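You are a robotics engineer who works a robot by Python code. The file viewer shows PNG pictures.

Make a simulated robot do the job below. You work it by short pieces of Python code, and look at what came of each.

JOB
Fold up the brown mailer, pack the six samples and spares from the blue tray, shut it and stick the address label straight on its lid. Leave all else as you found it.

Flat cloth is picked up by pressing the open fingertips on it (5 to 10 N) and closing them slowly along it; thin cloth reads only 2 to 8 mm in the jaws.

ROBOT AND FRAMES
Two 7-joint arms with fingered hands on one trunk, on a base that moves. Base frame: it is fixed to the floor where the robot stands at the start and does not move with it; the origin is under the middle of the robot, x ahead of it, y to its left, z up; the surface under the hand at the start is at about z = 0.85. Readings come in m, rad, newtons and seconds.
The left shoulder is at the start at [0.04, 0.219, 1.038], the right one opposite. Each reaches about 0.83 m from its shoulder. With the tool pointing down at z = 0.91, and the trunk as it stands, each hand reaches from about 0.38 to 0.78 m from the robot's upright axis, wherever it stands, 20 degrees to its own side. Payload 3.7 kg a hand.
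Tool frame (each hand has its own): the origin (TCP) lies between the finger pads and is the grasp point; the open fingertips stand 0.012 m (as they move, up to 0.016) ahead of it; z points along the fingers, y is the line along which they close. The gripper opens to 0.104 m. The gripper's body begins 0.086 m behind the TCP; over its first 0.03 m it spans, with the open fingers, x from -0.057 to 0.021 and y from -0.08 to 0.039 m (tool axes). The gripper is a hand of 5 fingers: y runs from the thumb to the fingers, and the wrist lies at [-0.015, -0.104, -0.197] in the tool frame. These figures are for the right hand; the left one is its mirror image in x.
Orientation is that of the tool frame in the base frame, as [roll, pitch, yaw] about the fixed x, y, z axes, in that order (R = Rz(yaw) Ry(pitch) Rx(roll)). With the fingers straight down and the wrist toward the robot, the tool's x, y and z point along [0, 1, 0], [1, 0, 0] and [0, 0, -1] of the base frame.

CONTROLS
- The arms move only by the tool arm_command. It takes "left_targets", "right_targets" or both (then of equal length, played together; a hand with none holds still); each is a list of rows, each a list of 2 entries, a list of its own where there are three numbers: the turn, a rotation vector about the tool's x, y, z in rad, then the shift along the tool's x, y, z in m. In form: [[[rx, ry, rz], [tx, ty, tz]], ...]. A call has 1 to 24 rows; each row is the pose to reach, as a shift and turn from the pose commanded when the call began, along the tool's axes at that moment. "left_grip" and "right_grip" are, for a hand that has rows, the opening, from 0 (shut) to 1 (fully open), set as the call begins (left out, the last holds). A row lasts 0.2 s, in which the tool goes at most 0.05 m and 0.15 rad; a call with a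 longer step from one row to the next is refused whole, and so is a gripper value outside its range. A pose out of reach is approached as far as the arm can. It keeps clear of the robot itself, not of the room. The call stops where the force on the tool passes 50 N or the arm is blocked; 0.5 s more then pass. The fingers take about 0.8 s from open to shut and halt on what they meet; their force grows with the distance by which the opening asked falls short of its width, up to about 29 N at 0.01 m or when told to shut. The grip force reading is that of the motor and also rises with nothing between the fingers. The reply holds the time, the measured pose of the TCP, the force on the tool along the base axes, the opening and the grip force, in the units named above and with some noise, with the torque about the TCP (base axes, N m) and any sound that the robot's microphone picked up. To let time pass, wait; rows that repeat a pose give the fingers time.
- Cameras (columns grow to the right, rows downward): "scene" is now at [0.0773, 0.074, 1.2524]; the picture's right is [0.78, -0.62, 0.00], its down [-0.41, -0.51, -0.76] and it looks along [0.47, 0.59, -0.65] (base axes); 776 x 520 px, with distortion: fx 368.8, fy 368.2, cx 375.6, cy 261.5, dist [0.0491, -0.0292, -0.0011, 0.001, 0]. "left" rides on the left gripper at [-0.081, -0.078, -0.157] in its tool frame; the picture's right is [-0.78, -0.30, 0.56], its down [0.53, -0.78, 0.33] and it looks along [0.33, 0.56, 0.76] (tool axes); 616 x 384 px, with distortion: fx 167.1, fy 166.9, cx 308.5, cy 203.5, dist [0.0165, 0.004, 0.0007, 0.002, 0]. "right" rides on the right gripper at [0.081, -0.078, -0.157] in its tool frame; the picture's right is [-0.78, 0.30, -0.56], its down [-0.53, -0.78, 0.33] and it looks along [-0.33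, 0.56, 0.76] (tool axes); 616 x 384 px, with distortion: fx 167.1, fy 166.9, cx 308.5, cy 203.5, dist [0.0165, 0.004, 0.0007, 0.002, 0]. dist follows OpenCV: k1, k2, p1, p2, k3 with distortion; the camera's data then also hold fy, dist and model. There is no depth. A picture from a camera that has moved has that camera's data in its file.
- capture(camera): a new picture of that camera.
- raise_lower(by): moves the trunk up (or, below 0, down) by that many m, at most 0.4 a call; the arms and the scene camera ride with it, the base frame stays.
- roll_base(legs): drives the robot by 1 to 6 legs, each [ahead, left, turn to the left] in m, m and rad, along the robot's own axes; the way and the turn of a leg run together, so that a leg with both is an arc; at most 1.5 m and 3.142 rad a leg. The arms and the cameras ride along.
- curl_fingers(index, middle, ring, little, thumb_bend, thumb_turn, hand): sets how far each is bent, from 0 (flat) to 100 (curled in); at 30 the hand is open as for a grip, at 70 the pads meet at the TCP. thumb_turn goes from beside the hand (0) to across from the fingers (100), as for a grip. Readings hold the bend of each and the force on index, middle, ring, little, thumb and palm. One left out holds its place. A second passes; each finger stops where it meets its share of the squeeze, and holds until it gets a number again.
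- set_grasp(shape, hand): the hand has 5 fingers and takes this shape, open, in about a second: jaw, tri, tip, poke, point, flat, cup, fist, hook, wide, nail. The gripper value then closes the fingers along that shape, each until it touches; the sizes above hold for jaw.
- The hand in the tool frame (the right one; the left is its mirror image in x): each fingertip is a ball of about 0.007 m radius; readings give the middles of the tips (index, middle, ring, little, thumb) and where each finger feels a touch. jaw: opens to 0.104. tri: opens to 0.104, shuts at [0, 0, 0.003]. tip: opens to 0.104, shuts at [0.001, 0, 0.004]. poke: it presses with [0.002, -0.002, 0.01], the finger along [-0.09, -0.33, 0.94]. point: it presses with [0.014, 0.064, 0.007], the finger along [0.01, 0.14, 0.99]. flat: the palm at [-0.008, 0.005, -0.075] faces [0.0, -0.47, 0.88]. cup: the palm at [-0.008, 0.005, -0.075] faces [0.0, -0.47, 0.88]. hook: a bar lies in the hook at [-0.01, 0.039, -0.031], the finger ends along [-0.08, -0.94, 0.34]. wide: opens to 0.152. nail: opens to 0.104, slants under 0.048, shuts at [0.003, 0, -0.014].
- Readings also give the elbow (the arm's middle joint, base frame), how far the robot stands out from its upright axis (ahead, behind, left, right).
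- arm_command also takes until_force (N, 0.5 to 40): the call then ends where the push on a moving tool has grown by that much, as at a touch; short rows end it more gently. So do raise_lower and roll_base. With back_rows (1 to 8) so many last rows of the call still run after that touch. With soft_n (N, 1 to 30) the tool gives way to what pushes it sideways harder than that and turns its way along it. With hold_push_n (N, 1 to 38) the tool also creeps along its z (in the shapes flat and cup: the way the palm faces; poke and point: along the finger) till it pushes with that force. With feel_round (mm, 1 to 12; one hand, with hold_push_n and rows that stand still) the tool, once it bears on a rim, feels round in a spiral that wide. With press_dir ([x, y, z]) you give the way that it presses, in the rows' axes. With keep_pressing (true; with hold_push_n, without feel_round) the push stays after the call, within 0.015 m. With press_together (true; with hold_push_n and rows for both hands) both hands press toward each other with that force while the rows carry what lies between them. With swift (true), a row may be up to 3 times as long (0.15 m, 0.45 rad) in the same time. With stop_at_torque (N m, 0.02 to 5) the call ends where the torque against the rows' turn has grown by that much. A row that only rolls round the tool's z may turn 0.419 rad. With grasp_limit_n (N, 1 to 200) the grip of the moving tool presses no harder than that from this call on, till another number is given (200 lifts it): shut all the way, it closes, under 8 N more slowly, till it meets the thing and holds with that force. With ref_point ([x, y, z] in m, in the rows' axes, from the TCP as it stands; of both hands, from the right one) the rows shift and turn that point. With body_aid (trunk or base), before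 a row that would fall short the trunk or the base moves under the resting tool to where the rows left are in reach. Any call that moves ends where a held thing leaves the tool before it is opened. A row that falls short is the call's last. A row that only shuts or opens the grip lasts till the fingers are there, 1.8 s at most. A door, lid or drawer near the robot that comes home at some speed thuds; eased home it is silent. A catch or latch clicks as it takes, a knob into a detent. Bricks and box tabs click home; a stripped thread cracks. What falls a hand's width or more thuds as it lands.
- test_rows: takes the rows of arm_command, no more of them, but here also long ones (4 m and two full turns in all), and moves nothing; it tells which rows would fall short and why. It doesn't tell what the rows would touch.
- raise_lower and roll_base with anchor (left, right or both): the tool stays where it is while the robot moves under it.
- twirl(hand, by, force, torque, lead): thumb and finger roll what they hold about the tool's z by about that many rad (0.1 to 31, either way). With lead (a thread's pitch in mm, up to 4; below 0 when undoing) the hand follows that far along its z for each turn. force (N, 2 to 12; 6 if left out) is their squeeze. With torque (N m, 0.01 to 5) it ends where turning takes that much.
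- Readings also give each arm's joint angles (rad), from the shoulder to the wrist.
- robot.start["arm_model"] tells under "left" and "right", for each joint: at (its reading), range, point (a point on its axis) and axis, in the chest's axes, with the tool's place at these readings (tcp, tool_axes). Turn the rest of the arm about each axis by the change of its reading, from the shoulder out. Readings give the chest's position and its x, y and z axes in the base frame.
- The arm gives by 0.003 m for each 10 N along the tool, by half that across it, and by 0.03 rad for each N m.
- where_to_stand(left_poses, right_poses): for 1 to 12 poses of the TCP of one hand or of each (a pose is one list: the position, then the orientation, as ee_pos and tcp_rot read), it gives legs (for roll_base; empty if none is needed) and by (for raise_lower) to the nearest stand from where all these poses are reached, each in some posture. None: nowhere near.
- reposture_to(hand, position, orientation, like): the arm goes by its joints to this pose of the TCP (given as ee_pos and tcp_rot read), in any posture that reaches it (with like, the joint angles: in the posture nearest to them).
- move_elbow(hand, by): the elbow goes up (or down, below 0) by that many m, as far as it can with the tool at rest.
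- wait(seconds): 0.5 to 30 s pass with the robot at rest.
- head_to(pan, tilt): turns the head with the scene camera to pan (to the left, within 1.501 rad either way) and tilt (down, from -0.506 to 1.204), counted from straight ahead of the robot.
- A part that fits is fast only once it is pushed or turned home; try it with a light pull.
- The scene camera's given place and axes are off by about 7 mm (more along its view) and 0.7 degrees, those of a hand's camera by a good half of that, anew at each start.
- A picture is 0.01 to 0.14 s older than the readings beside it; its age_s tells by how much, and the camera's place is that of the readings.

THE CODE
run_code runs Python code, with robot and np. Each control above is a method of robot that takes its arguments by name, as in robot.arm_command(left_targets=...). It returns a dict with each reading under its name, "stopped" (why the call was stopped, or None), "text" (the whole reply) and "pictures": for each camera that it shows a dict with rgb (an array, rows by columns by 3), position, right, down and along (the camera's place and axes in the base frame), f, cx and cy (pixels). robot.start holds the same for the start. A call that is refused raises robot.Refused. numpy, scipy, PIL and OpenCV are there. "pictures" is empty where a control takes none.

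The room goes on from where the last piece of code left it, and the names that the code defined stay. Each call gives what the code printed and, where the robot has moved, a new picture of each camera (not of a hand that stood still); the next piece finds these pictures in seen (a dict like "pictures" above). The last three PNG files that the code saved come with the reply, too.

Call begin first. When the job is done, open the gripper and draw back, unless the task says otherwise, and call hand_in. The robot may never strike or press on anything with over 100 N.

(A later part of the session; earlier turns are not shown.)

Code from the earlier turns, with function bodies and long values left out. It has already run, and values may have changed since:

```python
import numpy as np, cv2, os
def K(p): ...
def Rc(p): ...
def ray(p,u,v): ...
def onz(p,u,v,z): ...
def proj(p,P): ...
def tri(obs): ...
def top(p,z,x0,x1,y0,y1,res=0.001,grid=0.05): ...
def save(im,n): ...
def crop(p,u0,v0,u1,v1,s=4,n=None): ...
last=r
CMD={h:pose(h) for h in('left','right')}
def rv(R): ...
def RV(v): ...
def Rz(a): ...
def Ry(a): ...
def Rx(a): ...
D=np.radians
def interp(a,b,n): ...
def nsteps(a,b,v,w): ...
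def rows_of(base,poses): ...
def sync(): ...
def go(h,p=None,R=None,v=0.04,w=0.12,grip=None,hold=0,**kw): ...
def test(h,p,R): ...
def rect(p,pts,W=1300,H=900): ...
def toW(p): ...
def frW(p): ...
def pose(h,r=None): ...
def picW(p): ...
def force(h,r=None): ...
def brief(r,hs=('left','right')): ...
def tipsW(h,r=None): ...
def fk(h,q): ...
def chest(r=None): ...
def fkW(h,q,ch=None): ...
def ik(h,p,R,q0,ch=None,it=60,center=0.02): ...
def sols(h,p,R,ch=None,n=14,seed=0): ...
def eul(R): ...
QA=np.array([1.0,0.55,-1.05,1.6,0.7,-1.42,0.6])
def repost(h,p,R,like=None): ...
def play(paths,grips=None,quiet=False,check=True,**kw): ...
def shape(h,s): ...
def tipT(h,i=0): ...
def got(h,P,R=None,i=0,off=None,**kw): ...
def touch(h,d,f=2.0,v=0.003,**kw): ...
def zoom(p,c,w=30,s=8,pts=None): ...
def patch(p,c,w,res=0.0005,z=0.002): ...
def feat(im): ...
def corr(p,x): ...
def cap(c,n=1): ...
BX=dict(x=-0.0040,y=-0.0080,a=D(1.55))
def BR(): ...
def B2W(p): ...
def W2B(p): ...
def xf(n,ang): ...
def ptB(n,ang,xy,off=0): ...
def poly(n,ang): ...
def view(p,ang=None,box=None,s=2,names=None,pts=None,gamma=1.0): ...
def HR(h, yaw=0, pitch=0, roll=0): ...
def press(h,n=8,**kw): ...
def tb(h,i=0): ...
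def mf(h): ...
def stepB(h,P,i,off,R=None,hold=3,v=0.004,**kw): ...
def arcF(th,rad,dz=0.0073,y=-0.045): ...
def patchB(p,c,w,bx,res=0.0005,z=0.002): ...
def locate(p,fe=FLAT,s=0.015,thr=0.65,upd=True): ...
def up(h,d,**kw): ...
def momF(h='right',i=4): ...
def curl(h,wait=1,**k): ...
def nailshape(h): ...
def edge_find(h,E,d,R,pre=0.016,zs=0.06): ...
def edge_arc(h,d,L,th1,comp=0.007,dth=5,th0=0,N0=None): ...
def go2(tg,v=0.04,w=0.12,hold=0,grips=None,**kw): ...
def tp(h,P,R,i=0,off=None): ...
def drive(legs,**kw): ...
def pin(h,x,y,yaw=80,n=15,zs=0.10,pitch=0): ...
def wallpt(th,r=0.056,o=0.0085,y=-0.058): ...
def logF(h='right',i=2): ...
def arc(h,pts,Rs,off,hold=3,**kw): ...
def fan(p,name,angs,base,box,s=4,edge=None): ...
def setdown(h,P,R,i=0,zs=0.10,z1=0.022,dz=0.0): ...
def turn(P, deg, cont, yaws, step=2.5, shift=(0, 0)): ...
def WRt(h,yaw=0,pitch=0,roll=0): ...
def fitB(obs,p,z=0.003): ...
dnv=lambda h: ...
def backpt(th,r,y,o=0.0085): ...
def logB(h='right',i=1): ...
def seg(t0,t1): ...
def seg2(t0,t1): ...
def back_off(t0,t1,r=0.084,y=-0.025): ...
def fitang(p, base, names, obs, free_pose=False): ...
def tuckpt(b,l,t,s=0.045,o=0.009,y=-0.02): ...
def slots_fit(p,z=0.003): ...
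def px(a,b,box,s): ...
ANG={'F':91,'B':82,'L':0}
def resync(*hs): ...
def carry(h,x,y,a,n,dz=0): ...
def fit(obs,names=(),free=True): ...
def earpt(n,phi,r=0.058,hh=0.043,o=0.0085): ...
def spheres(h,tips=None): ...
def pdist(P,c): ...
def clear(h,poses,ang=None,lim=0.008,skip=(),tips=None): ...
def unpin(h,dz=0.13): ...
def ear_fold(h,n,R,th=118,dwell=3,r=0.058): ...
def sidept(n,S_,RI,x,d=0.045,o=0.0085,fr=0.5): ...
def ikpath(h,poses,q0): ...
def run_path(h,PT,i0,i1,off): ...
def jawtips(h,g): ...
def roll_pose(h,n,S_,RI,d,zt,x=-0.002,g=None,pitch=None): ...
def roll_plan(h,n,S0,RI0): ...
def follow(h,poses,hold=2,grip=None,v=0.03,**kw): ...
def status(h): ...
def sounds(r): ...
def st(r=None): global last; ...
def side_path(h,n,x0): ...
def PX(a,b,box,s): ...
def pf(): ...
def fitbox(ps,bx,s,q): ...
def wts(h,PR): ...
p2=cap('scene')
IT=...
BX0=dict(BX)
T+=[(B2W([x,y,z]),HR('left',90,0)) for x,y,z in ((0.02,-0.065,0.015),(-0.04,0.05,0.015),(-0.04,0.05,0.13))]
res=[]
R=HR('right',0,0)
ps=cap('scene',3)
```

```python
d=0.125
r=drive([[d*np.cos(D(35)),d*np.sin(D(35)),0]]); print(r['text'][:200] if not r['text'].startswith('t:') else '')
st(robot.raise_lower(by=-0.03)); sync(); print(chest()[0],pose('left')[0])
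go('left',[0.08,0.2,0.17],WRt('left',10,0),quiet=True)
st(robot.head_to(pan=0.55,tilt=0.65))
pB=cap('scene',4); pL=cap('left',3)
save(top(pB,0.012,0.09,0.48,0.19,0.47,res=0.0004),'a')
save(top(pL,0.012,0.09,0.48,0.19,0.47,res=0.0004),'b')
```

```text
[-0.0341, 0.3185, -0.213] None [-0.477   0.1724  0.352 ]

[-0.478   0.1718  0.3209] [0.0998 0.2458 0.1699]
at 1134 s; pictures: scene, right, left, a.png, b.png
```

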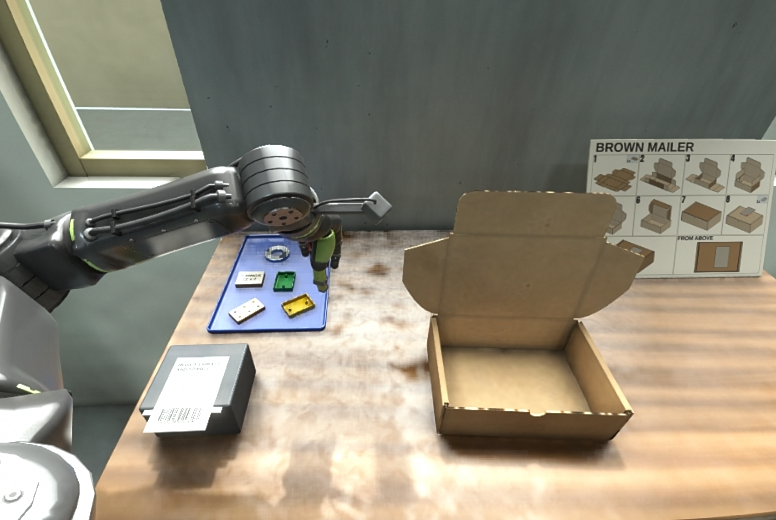

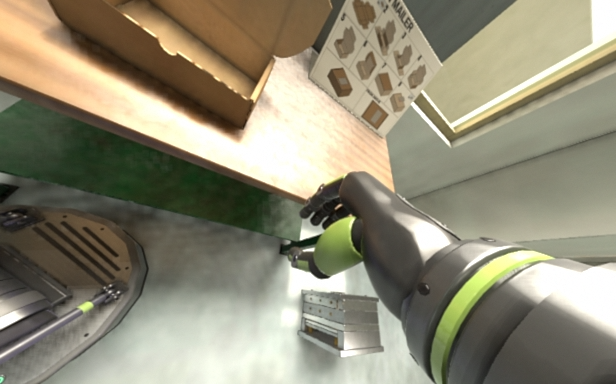

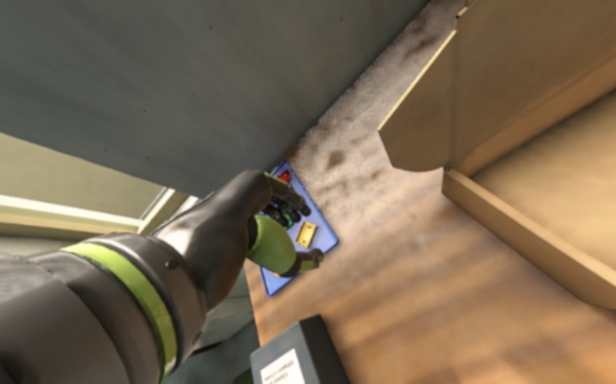

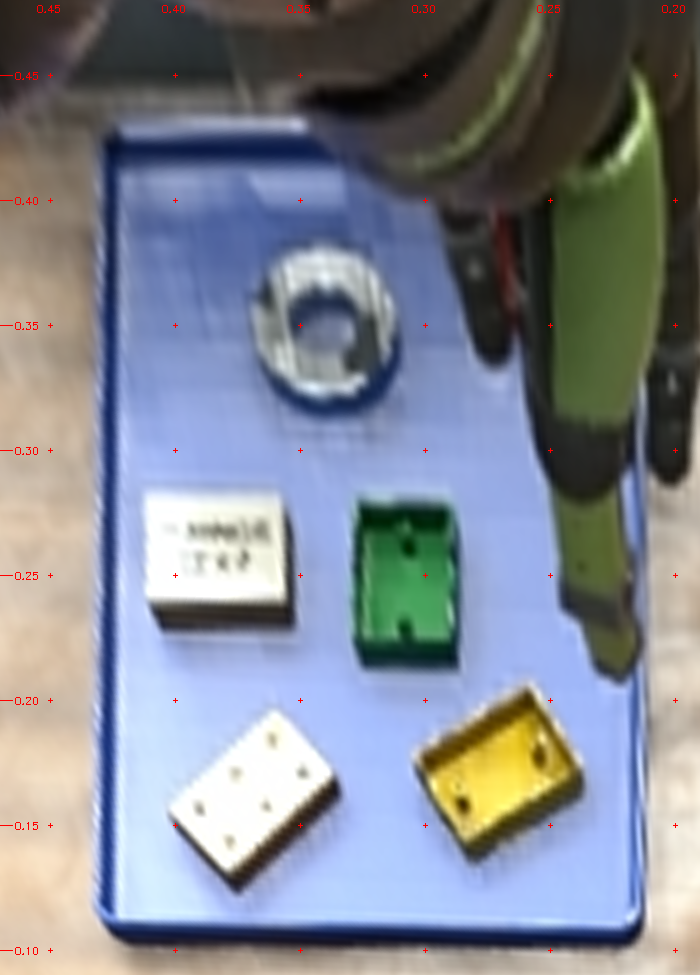

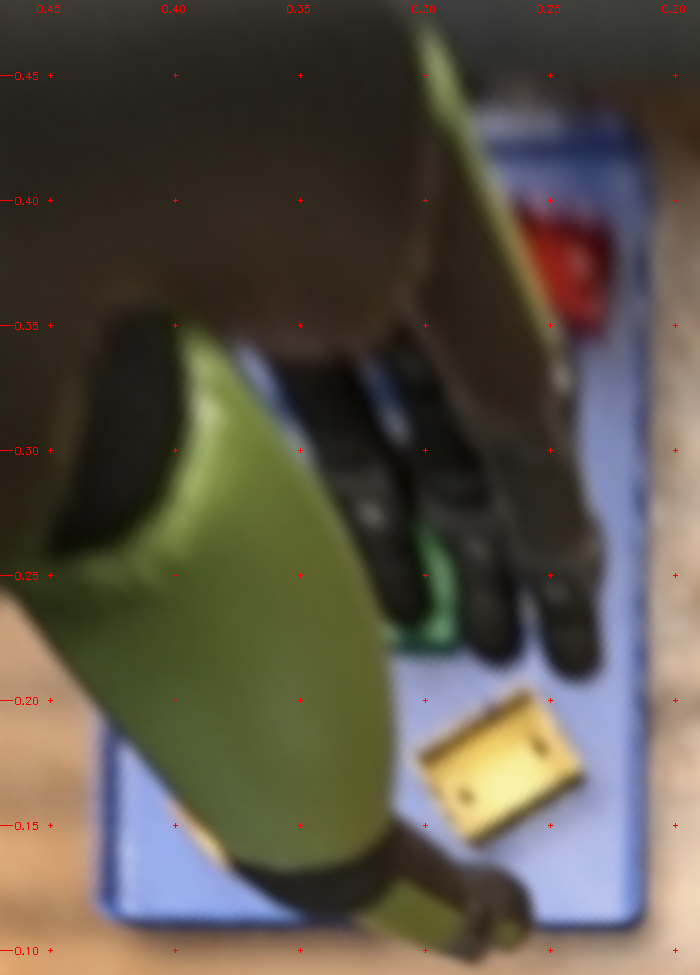

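```python
go('left',[0.10,0.27,0.12],WRt('left',-10,0),quiet=True)
shape('left','tri'); go('left',grip=0.55,hold=5,quiet=True)
print(np.array(last['left_fingertips']),last['left_finger_gap'])
go('left',[0.17,0.40,0.05],WRt('left',-15,0),quiet=True,until_force=4,v=0.03)
pL=cap('left',3)
save(view(pL,s=2),'a'); save(top(pL,0.012,0.09,0.48,0.19,0.47,res=0.0004),'b')
```

```text
[[-0.0074  0.0365  0.0046]
 [ 0.0088  0.036   0.0036]
 [ 0.0255 -0.0069 -0.0551]
 [ 0.037  -0.0083 -0.0621]
 [ 0.0001 -0.0369  0.0031]] 0.0576
at 1145 s; pictures: scene, left, a.png, b.png
```

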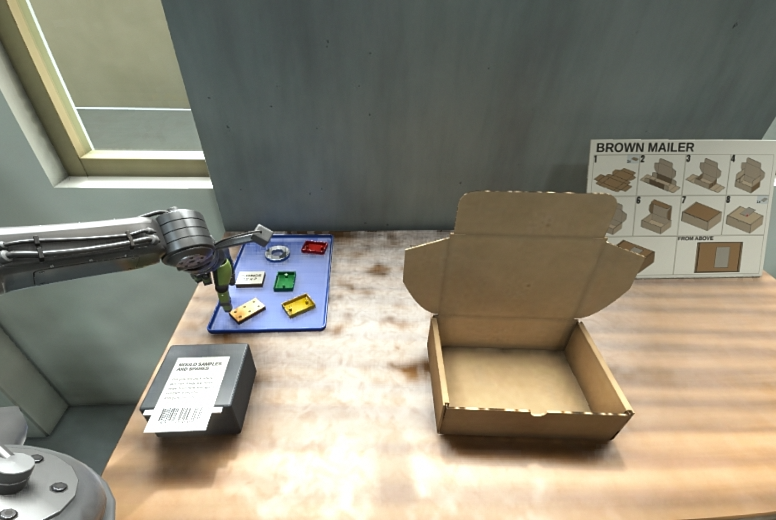

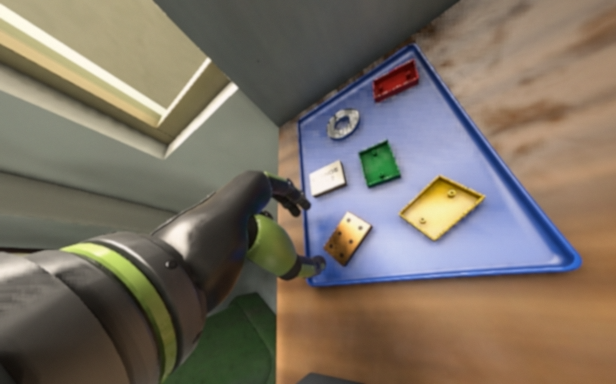

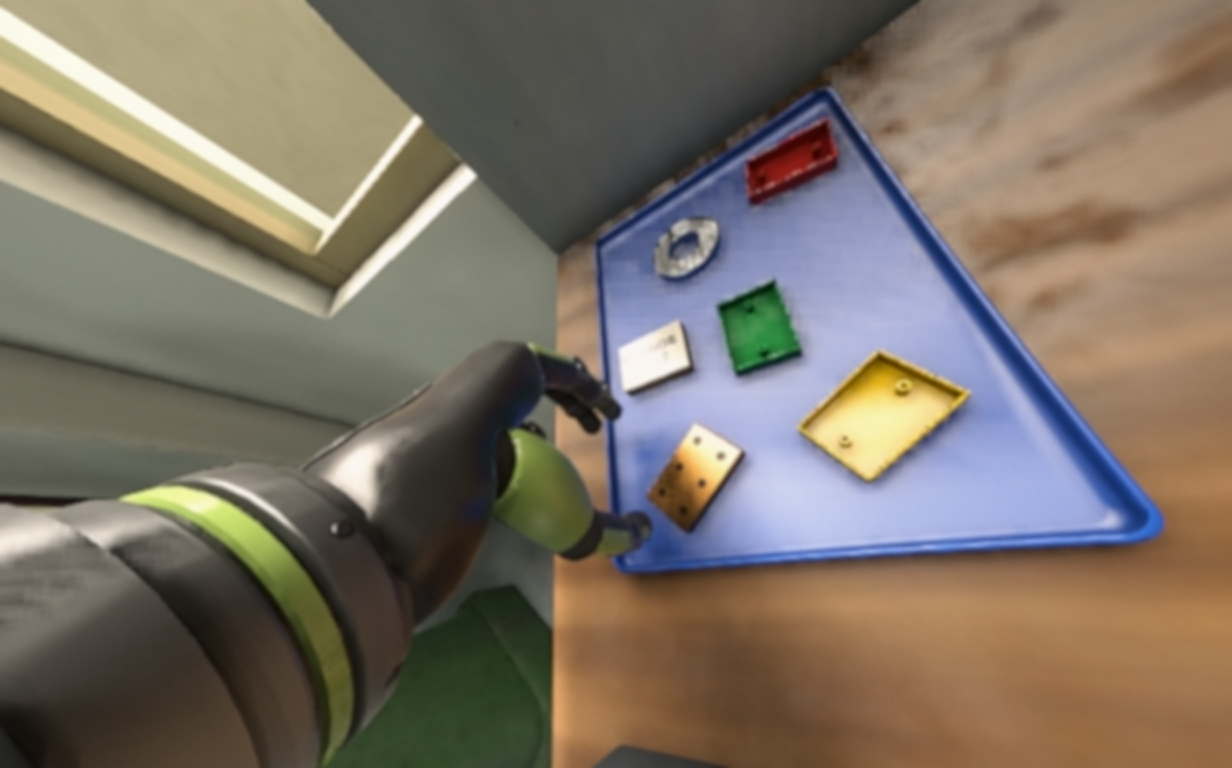

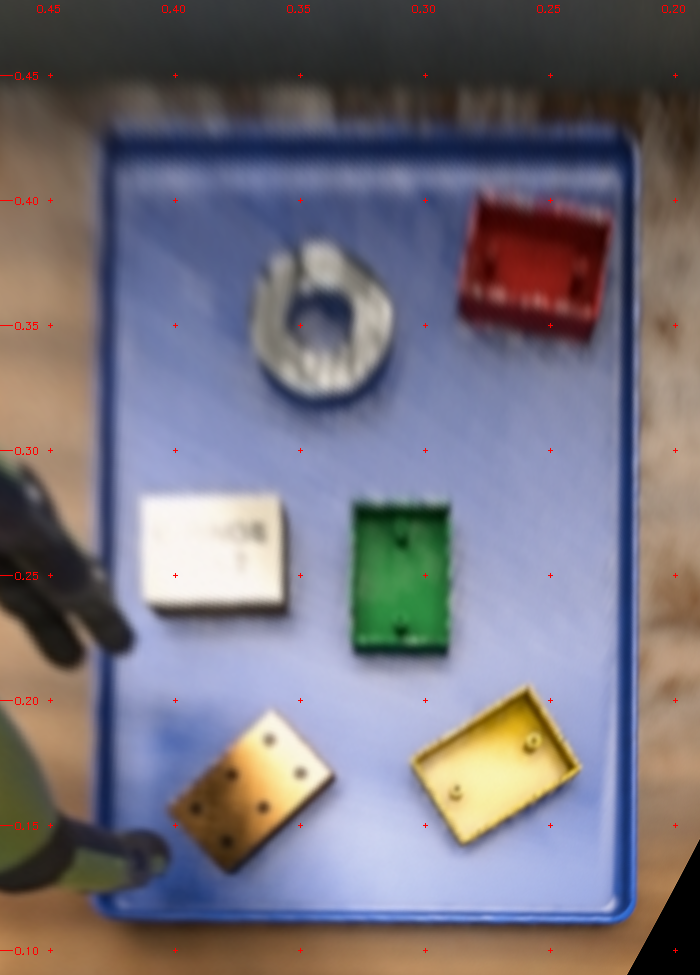

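```python
IT={'yel':([0.1738,0.2712],32.7,0.0385),'brass':([0.1636,0.369],43.7,0.0363),'green':([0.2512,0.309],0,0.057),'carton':([0.2604,0.385],0,0.044),'ring':([0.352,0.341],0,0.058),'red':([0.378,0.255],-9,0.039)}
def hs(h='left'): print('  p',pose(h)[0].round(4),'B',W2B(pose(h)[0]).round(4),'F',force(h).round(1),'gap',last[h+'_finger_gap'],last[h+'_finger forces'],last['stopped'] or '')
def above(nm,extra=0.016,dx=0):
    (x,y),th,w=IT[nm]; R=WRt('left',-th,0); c=np.array([x,y,0])+dx*R[:,1]
    go('left',c+[0,0,0.07],R,grip=(w+extra)/0.104,quiet=True); resync('left')
    go('left',c+[0,0,0.032],R,quiet=True,v=0.02,hold=1); resync('left'); return c,R
def grab(c,R,N):
    go('left',c+[0,0,0.008],R,v=0.003,until_force=1.5,quiet=True); hs()
    go('left',grip=0,hold=7,grasp_limit_n=N,quiet=True); hs()
    go('left',CMD['left'][0]+[0,0,0.03],v=0.006,quiet=True,hold=3); hs()
def way(x,y):
    return [(np.array([0.09,0.23,0.13]),WRt('left',40,0)),(B2W([-0.015,0.20,0.13]),HR('left',85,0)),(B2W([min(x,0.01),min(y+0.04,0.06),0.125]),HR('left',90,0)),(B2W([x,y,0.10]),HR('left',90,0))]
tt=np.array(last['left_fingertips']); tt[[0,1],1]-=0.006; tt[4,1]+=0.006
P=[];a=(np.array([0.174,0.27,0.12]),WRt('left',-33,0))
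for b in way(0.026,-0.06)+[(B2W([0.026,-0.06,0.014]),HR('left',90,0))]: P+=interp(a,b,4); a=b
clear('left',P,ANG,lim=0.012,tips=tt,skip=('base',))
clear('left',[(B2W([-0.036,0.055,z]),HR('left',90,0)) for z in (0.1,0.06,0.03,0.014)],ANG,lim=0.012,tips=tt,skip=('base',))
up('left',0.03)
c,R=above('yel'); hs()
pL=cap('left',2); save(view(pL,box=(220,140,400,320),s=5),'a')
```

```text
clear left {'T/wrist': (0.0064, 18), 'L/wrist': (0.0043, 19), 'Rr/middle': (0.0019, 18), 'Ir/middle': (0.0002, 19), 'Ber/middle': (0.005, 19), 'Sr/middle': (0.0082, 19), 'L/little': (0.0095, 19), 'table/indextip': (0.0029, 19), 'table/middletip': (0.0039, 19), 'B/little': (0.0111, 19), 'table/thumbtip': (0.0039, 19)}
clear left {'Rl/thumb': (0.0062, 2), 'Il/thumb': (0.006, 3), 'table/indextip': (0.0029, 3), 'table/middletip': (0.0039, 3), 'table/thumbtip': (0.0039, 3)}
  p [0.1735 0.2719 0.0322] B [0.1676 0.3806 0.0322] F [-0.5  0.7  0.2] gap 0.0536 [0.1, 0.0, 0.0, 0.1, 0.1, 0.0]
at 1151 s; pictures: scene, left, a.png
```

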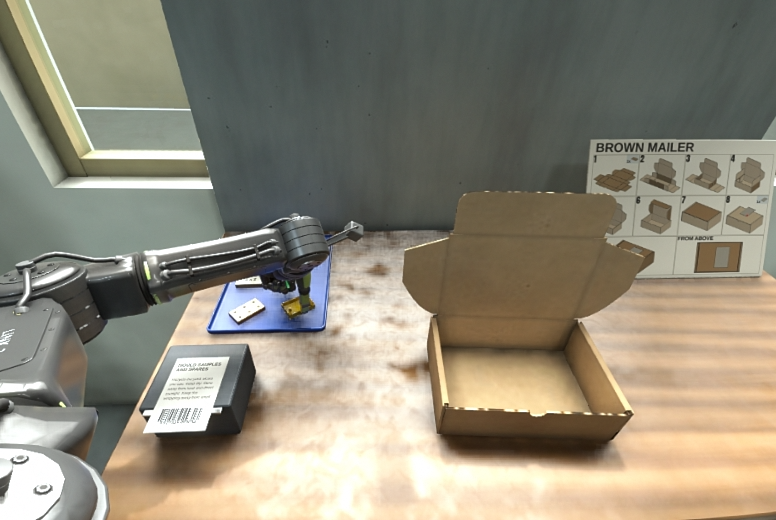

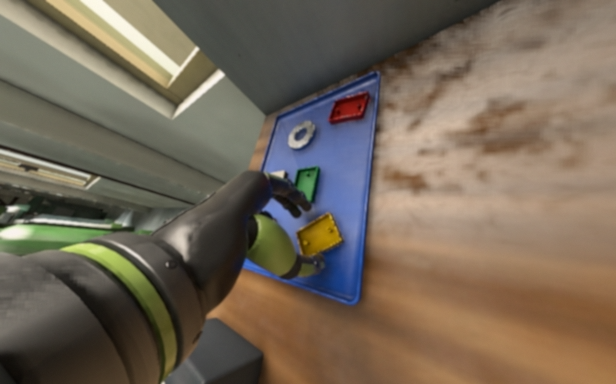

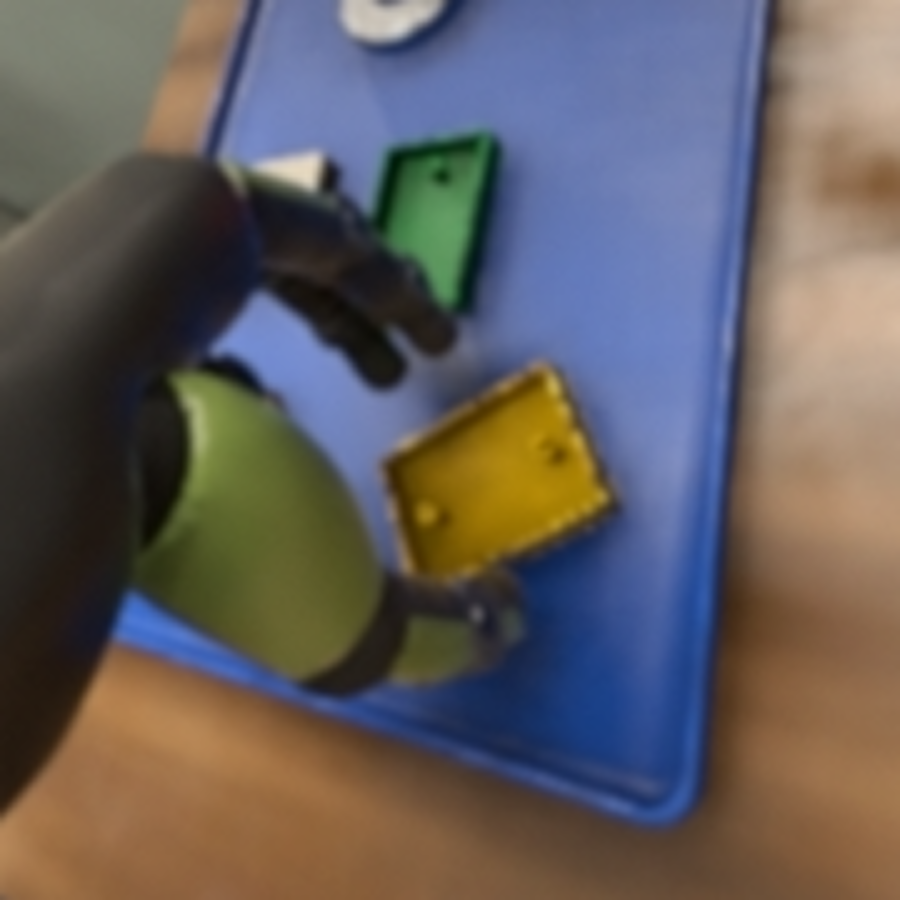

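```python
grab(c,R,7)
pL=cap('left',2); save(view(pL,box=(220,140,400,320),s=5),'a')
```

```text
!! 1153.5 {'stopped in row 8 (left hand)': "the force on the tool changed by as much as was asked; the commanded pose now lies on the row's line, as far along as the tool got"}
  p [0.1742 0.2721 0.0163] B [0.1683 0.3808 0.0163] F [-1.  -0.  -0.1] gap 0.0539 [0.0, 0.5, 0.0, 0.1, 0.0, 0.0] stopped in row 8 (left hand): the force on the tool changed by as much as was asked; the commanded pose now lies on the row's line, as far along as the tool got
  p [0.1742 0.2721 0.0163] B [0.1684 0.3809 0.0163] F [ 0.4  0.1 -0.2] gap 0.0353 [4.0, 2.8, 0.0, 0.1, 6.5, 0.0] 
  p [0.1735 0.2723 0.0474] B [0.1677 0.381  0.0474] F [-0.5  0.2 -0.1] gap 0.0353 [3.7, 2.8, 0.0, 0.1, 6.6, 0.0]
at 1157 s; pictures: scene, left, a.png
```

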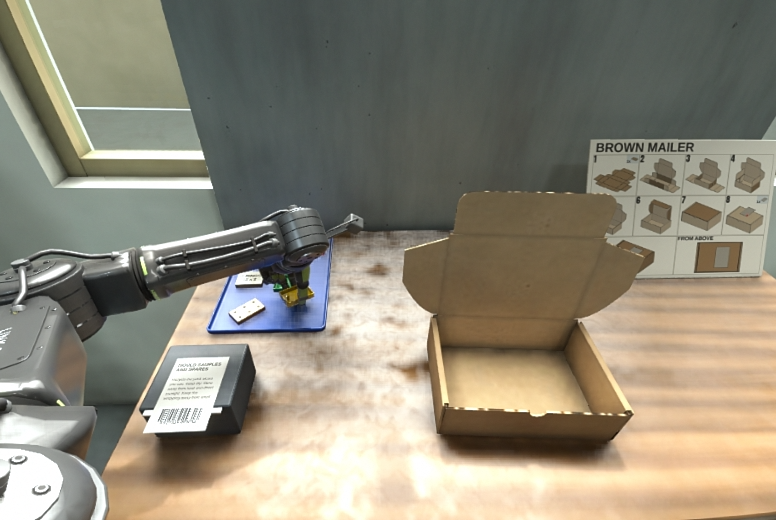

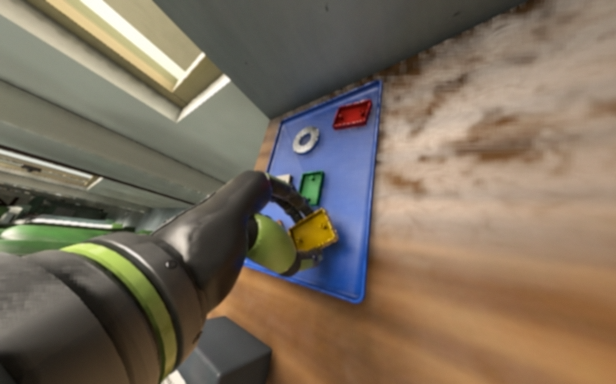

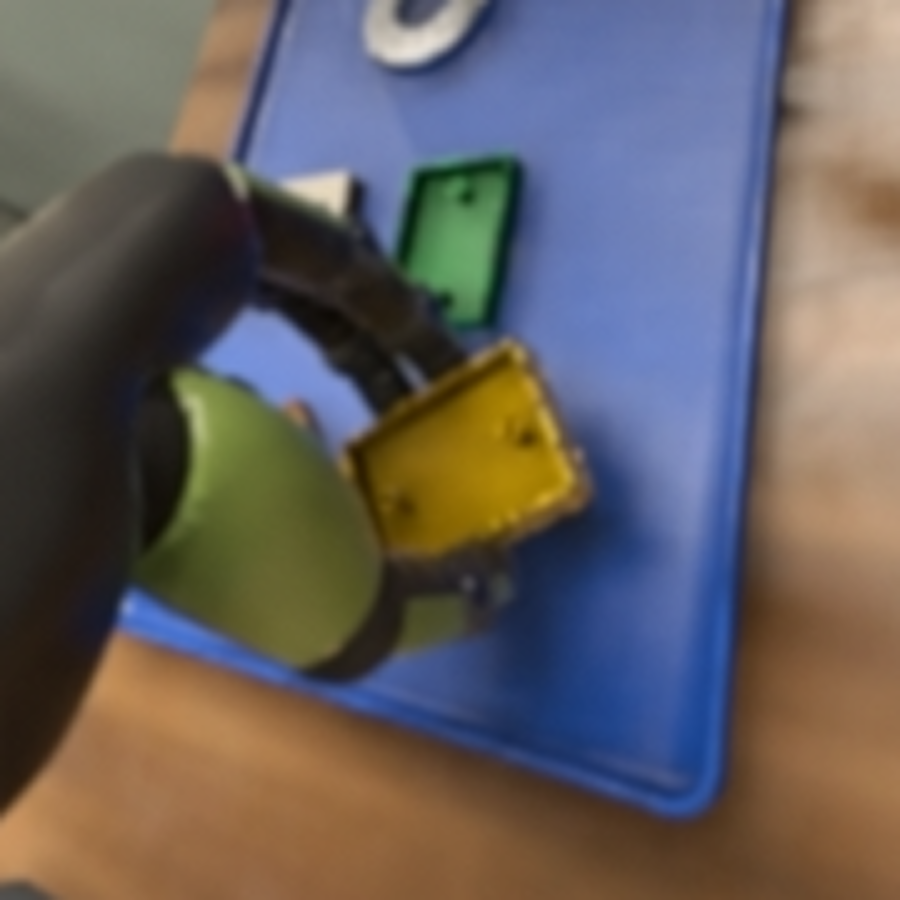

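```python
ps=cap('scene',2); save(view(ps,ANG,box=(410,290,650,450),s=5),'b')
def carry_to(x,y):
    p,R=CMD['left']; go('left',[p[0],p[1],0.10],quiet=True,v=0.025)
    follow('left',way(x,y),v=0.035,hold=1); resync('left'); hs()
def put(x,y,y2=None,op=0.008):
    R=HR('left',90,0)
    go('left',B2W([x,y,0.035]),R,v=0.015,until_force=3,quiet=True); hs()
    if last['stopped']: raise RuntimeError('early touch')
    go('left',B2W([x,y,0.008]),R,v=0.003,until_force=1.5,quiet=True); hs()
    if y2 is not None:
        z=pose('left')[0][2]+0.0012
        go('left',B2W([x,y,z]),R,quiet=True); go('left',B2W([x,y2,z]),R,v=0.004,quiet=True,hold=1); hs()
        go('left',B2W([x,y2,z-0.001]),R,quiet=True)
    g=(last['left_finger_gap']+op)/0.104
    go('left',grip=g,hold=4,quiet=True); hs()
    go('left',CMD['left'][0]+[0,0,0.02],v=0.006,quiet=True); go('left',B2W([min(x,0.01),min(W2B(CMD['left'][0])[1]+0.02,0.05),0.125]),quiet=True); hs()
carry_to(0.023,-0.052)
```

```text
p [-0.0025 -0.1488  0.0986] B [ 0.024  -0.0522  0.0986] F [0.3 0.4 0.4] gap 0.0339 [4.0, 3.0, 0.1, 0.0, 6.9, 0.0]
at 1166 s; pictures: scene, left, b.png
```

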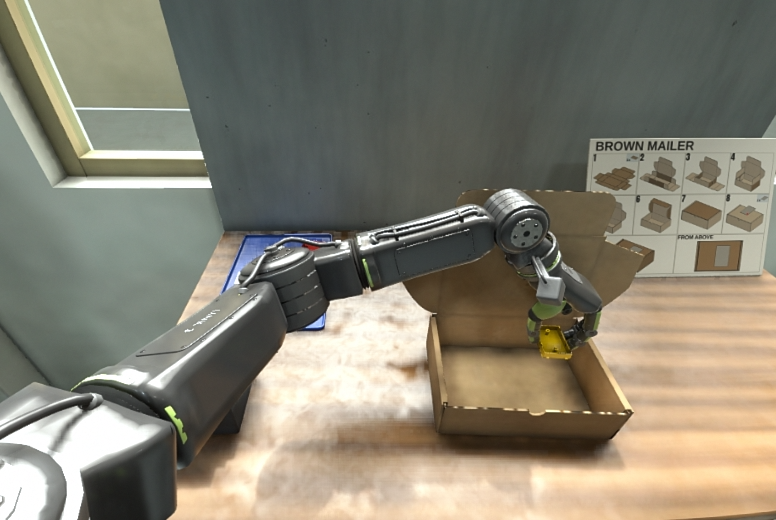

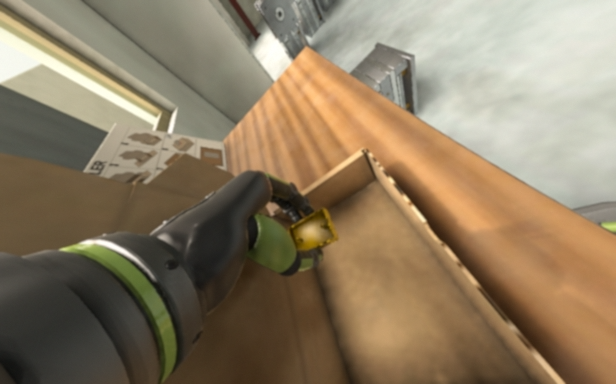

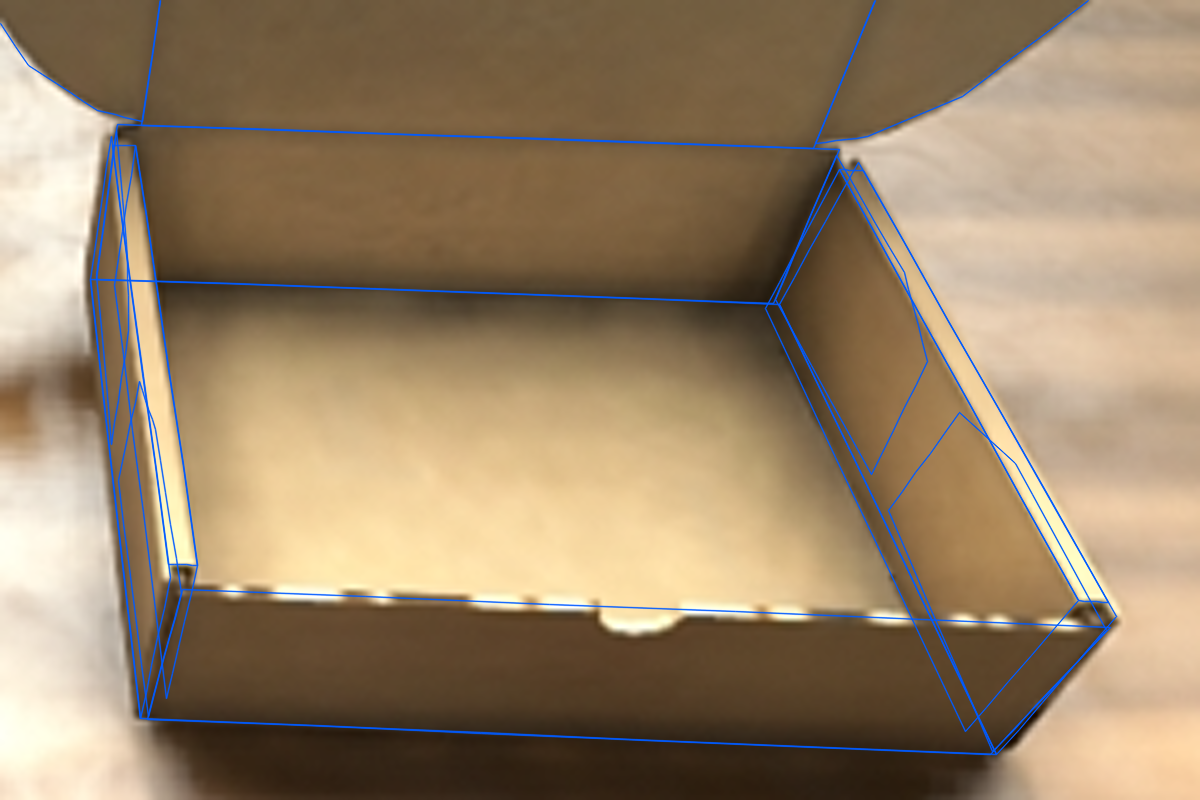

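```python
put(0.023,-0.052)
def back_out():
    follow('left',way(0,0)[1::-1],v=0.04,hold=0)
back_out()
ps=cap('scene',2); save(view(ps,box=(410,290,650,450),s=5),'b')
c,R=above('brass'); hs()
pL=cap('left',2); save(view(pL,box=(220,140,400,320),s=5),'a')
```

```text
p [-0.0043 -0.1458  0.0366] B [ 0.022  -0.0494  0.0366] F [-0.4  0.2 -0.1] gap 0.0346 [3.6, 2.8, 0.0, 0.0, 6.5, 0.0] 
  !! 1172.4 {'stopped in row 9 (left hand)': "the force on the tool changed by as much as was asked; the commanded pose now lies on the row's line, as far along as the tool got"}
  p [-0.003  -0.1475  0.0149] B [ 0.0235 -0.0509  0.0149] F [-0.6 -0.2  0.4] gap 0.0345 [4.4, 2.8, 0.0, 0.1, 6.5, 0.0] stopped in row 9 (left hand): the force on the tool changed by as much as was asked; the commanded pose now lies on the row's line, as far along as the tool got
  p [-0.0035 -0.1476  0.0154] B [ 0.023  -0.0511  0.0154] F [0.2 0.6 0.4] gap 0.0417 [0.5, 0.1, 0.0, 0.0, 0.0, 0.0] 
  p [-0.016 -0.126  0.126] B [ 0.0088 -0.0305  0.126 ] F [-0.2  0.2 -0.3] gap 0.0418 [0.0, 0.1, 0.0, 0.0, 0.0, 0.0] 
  p [0.1637 0.3687 0.0324] B [0.1505 0.4764 0.0324] F [-0.6  0.5 -0.4] gap 0.0498 [0.0, 0.0, 0.0, 0.0, 0.0, 0.1]
at 1186 s; pictures: scene, left, b.png, a.png
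```

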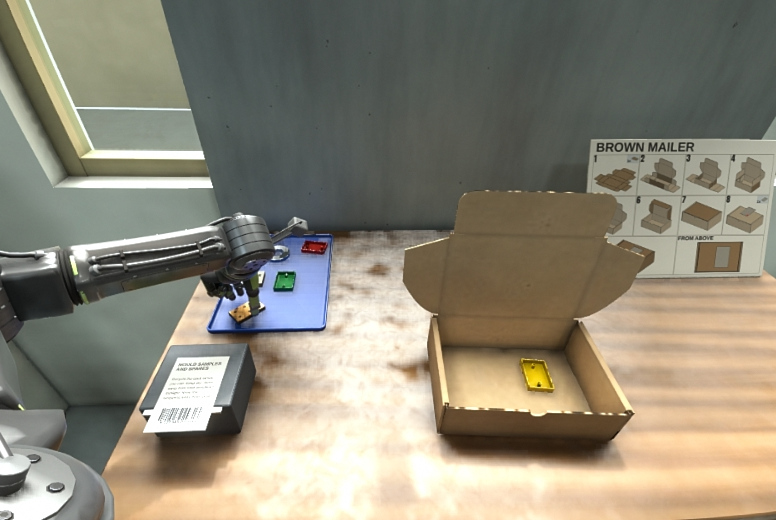

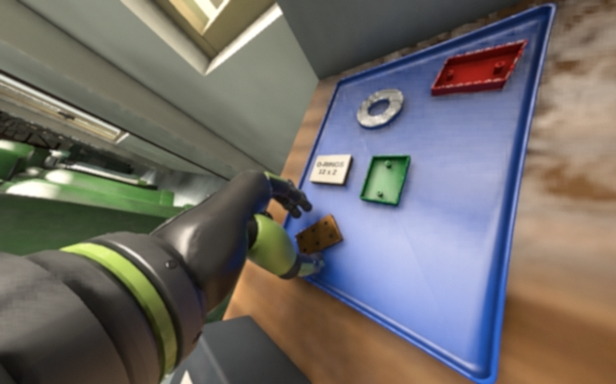

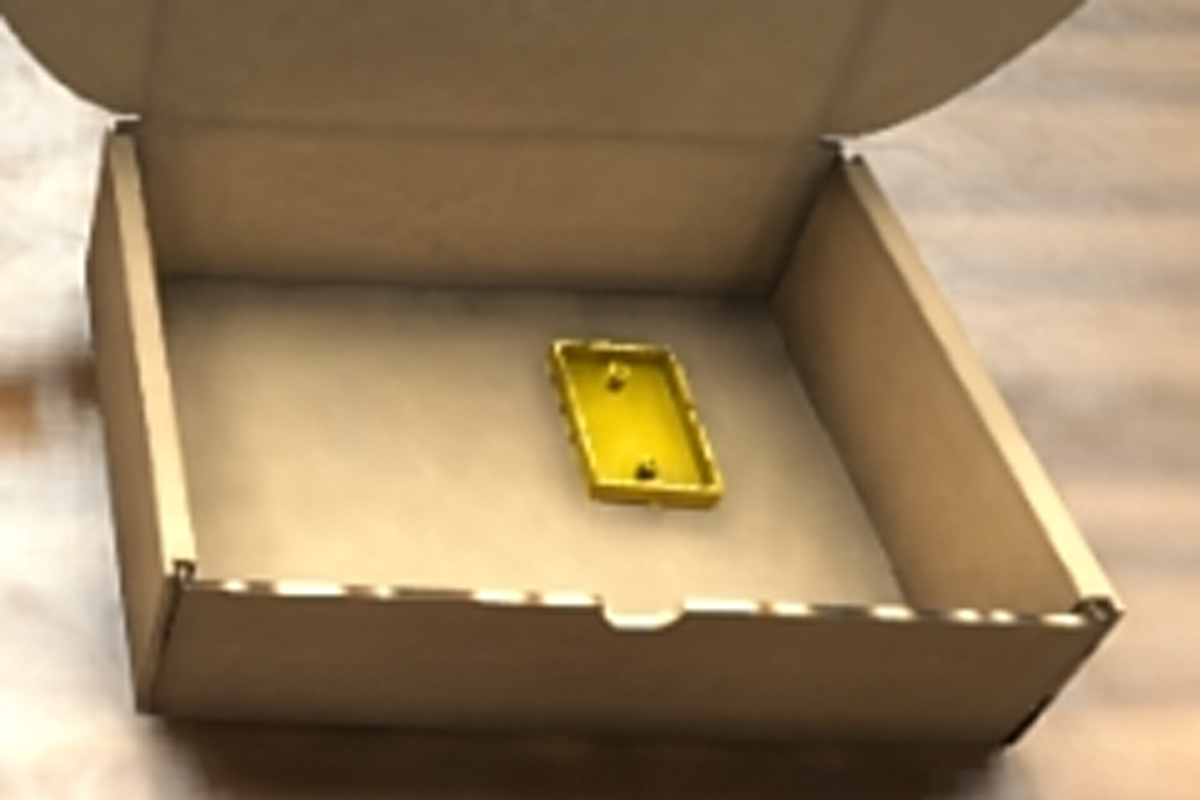

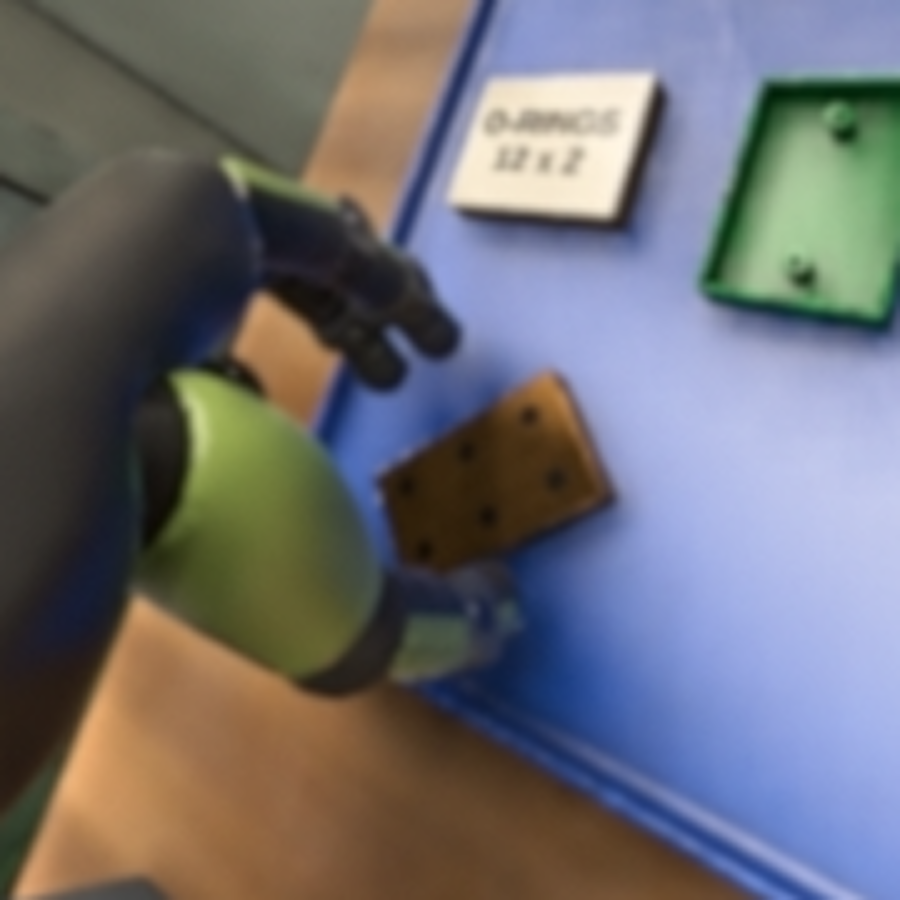

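```python
grab(c,R,12)
pL=cap('left',2); save(view(pL,box=(220,140,400,320),s=5),'a')
```

```text
!! 1188.4 {'stopped in row 8 (left hand)': "the force on the tool changed by as much as was asked; the commanded pose now lies on the row's line, as far along as the tool got"}
  p [0.1647 0.3691 0.0161] B [0.1515 0.4768 0.0161] F [-0.5 -1.2  0.6] gap 0.0499 [0.2, 0.2, 0.1, 0.1, 0.1, 0.1] stopped in row 8 (left hand): the force on the tool changed by as much as was asked; the commanded pose now lies on the row's line, as far along as the tool got
  p [0.1648 0.369  0.016 ] B [0.1516 0.4768 0.016 ] F [-0.3  1.   0.9] gap 0.0298 [7.1, 4.9, 0.0, 0.1, 11.7, 0.2] 
  p [0.1624 0.3701 0.0452] B [0.1492 0.4777 0.0452] F [-0.1 -0.3 -1.7] gap 0.0297 [6.7, 5.0, 0.0, 0.1, 11.6, 0.1]
at 1193 s; pictures: scene, left, a.png
```

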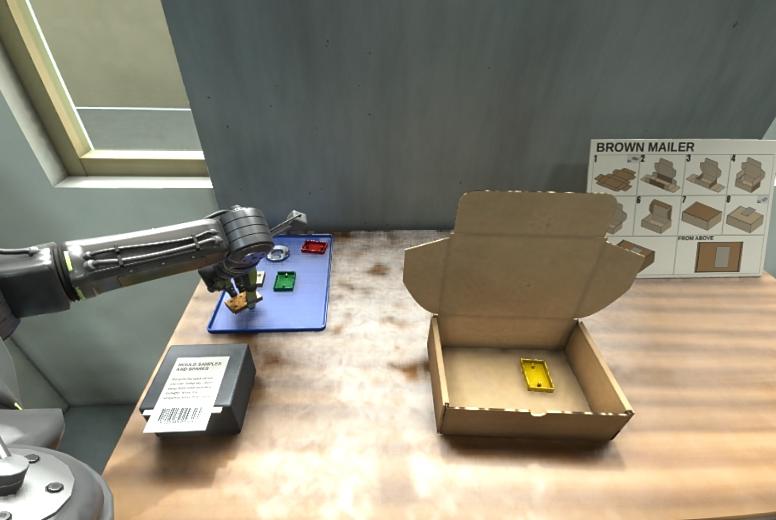

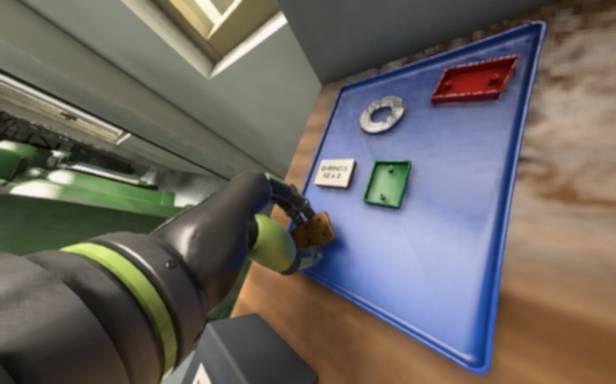

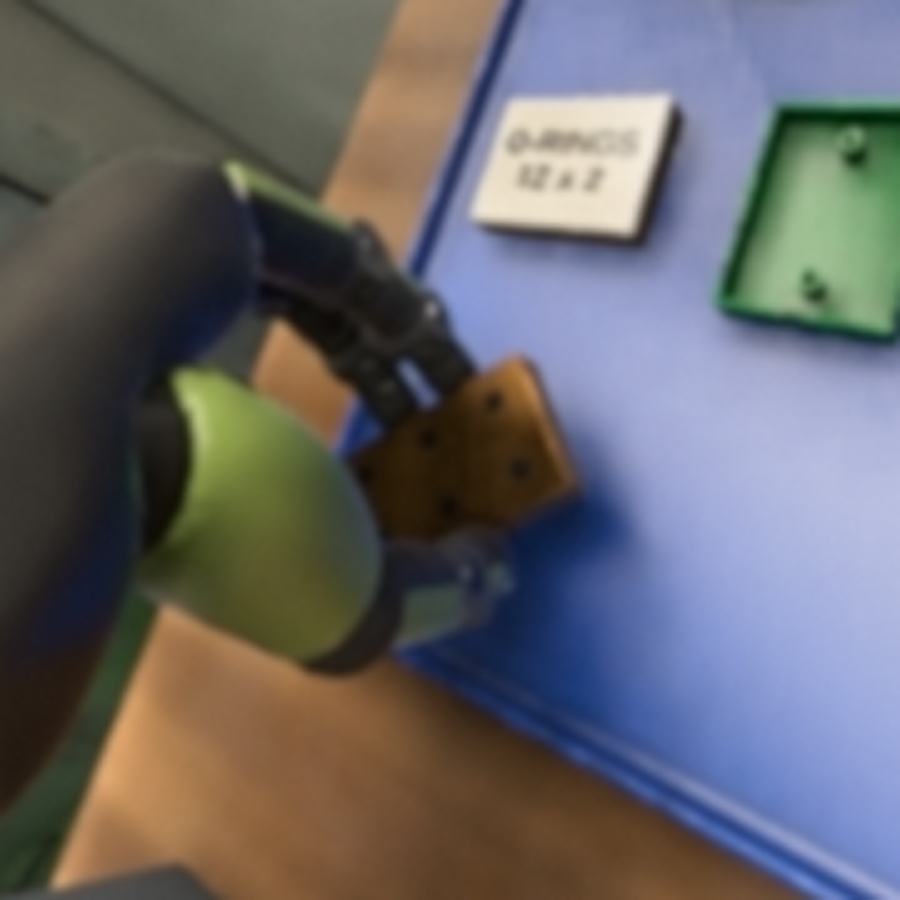

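```python
print(last['left_fingertips'],last['left_touch'])
st(robot.wait(seconds=3)); hs(); print(last['left_fingertips'],last['left_touch'])
pL=cap('left',2); save(view(pL,box=(220,140,400,320),s=5),'a')
```

```text
[[-0.0083, 0.021, 0.0037], [0.0096, 0.0205, 0.0034], [0.0248, -0.0048, -0.0649], [0.0359, -0.0047, -0.0708], [0.0, -0.0251, 0.0028]] [[-0.0088, 0.0161, 0.0046], [0.0089, 0.0173, 0.004], None, None, [0.0001, -0.0195, 0.0025]]
  p [0.1623 0.3701 0.0449] B [0.1491 0.4776 0.0449] F [-0.2 -0.4 -1. ] gap 0.0291 [7.4, 4.6, 0.0, 0.0, 12.0, 0.0] 
[[-0.0083, 0.021, 0.0037], [0.0096, 0.0205, 0.0034], [0.0265, -0.0038, -0.0649], [0.0359, -0.0047, -0.0708], [-0.0015, -0.0251, 0.0026]] [[-0.0085, 0.0157, 0.0038], [0.0086, 0.0163, 0.004], None, None, [-0.0016, -0.0202, 0.003]]
at 1196 s; pictures: scene, a.png
```

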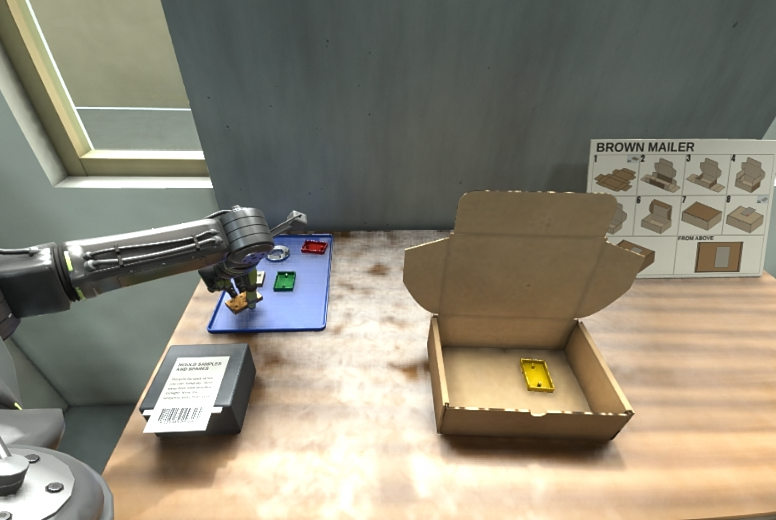

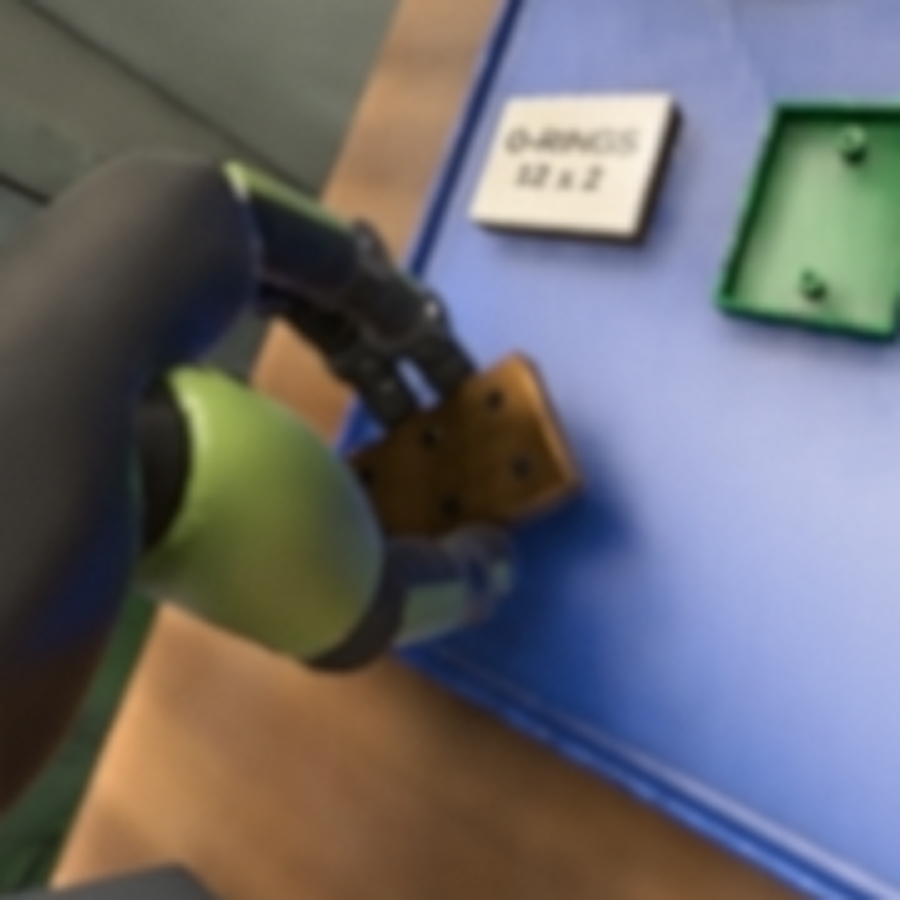

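```python
carry_to(0.023,0.012); put(0.023,0.012,-0.02,op=0.012); back_out()
ps=cap('scene',2); save(view(ps,box=(410,290,650,450),s=5),'b')
c,R=above('green'); hs()
pL=cap('left',2); save(view(pL,box=(220,140,400,320),s=5),'a')
```

```text
p [ 0.0013 -0.0827  0.1006] B [0.0229 0.014  0.1006] F [-0.4 -0.1 -1.4] gap 0.0289 [6.7, 5.4, 0.0, 0.0, 12.1, 0.0] 
  p [ 0.0009 -0.0871  0.0348] B [0.0227 0.0096 0.0348] F [ 0.6  0.2 -1.7] gap 0.0282 [7.2, 4.9, 0.1, 0.0, 12.0, 0.0] 
  !! 1210.4 {'stopped in row 8 (left hand)': "the force on the tool changed by as much as was asked; the commanded pose now lies on the row's line, as far along as the tool got"}
  p [-0.     -0.0877  0.0161] B [0.0219 0.0089 0.0161] F [ 0.9 -0.  -1.5] gap 0.0279 [6.5, 5.9, 0.1, 0.0, 12.3, 0.0] stopped in row 8 (left hand): the force on the tool changed by as much as was asked; the commanded pose now lies on the row's line, as far along as the tool got
  p [ 0.0002 -0.1158  0.0175] B [ 0.0243 -0.0191  0.0175] F [ 0.4  0.  -2.5] gap 0.028 [6.8, 5.7, 0.0, 0.0, 12.1, 0.1] 
  p [-0.0009 -0.116   0.0151] B [ 0.0231 -0.0194  0.0151] F [ 0.1  0.8 -0.2] gap 0.0402 [0.0, 0.0, 0.0, 0.0, 0.2, 0.0] 
  p [-0.0138 -0.094   0.1249] B [0.0086 0.0016 0.1249] F [-0.1  0.   0.6] gap 0.0401 [0.1, 0.0, 0.0, 0.1, 0.0, 0.0] 
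  p [0.2514 0.3079 0.0314] B [0.2426 0.4224 0.0314] F [ 0.3 -0.1  0.6] gap 0.0727 [0.0, 0.0, 0.1, 0.1, 0.0, 0.0]
at 1227 s; pictures: scene, left, b.png, a.png
```

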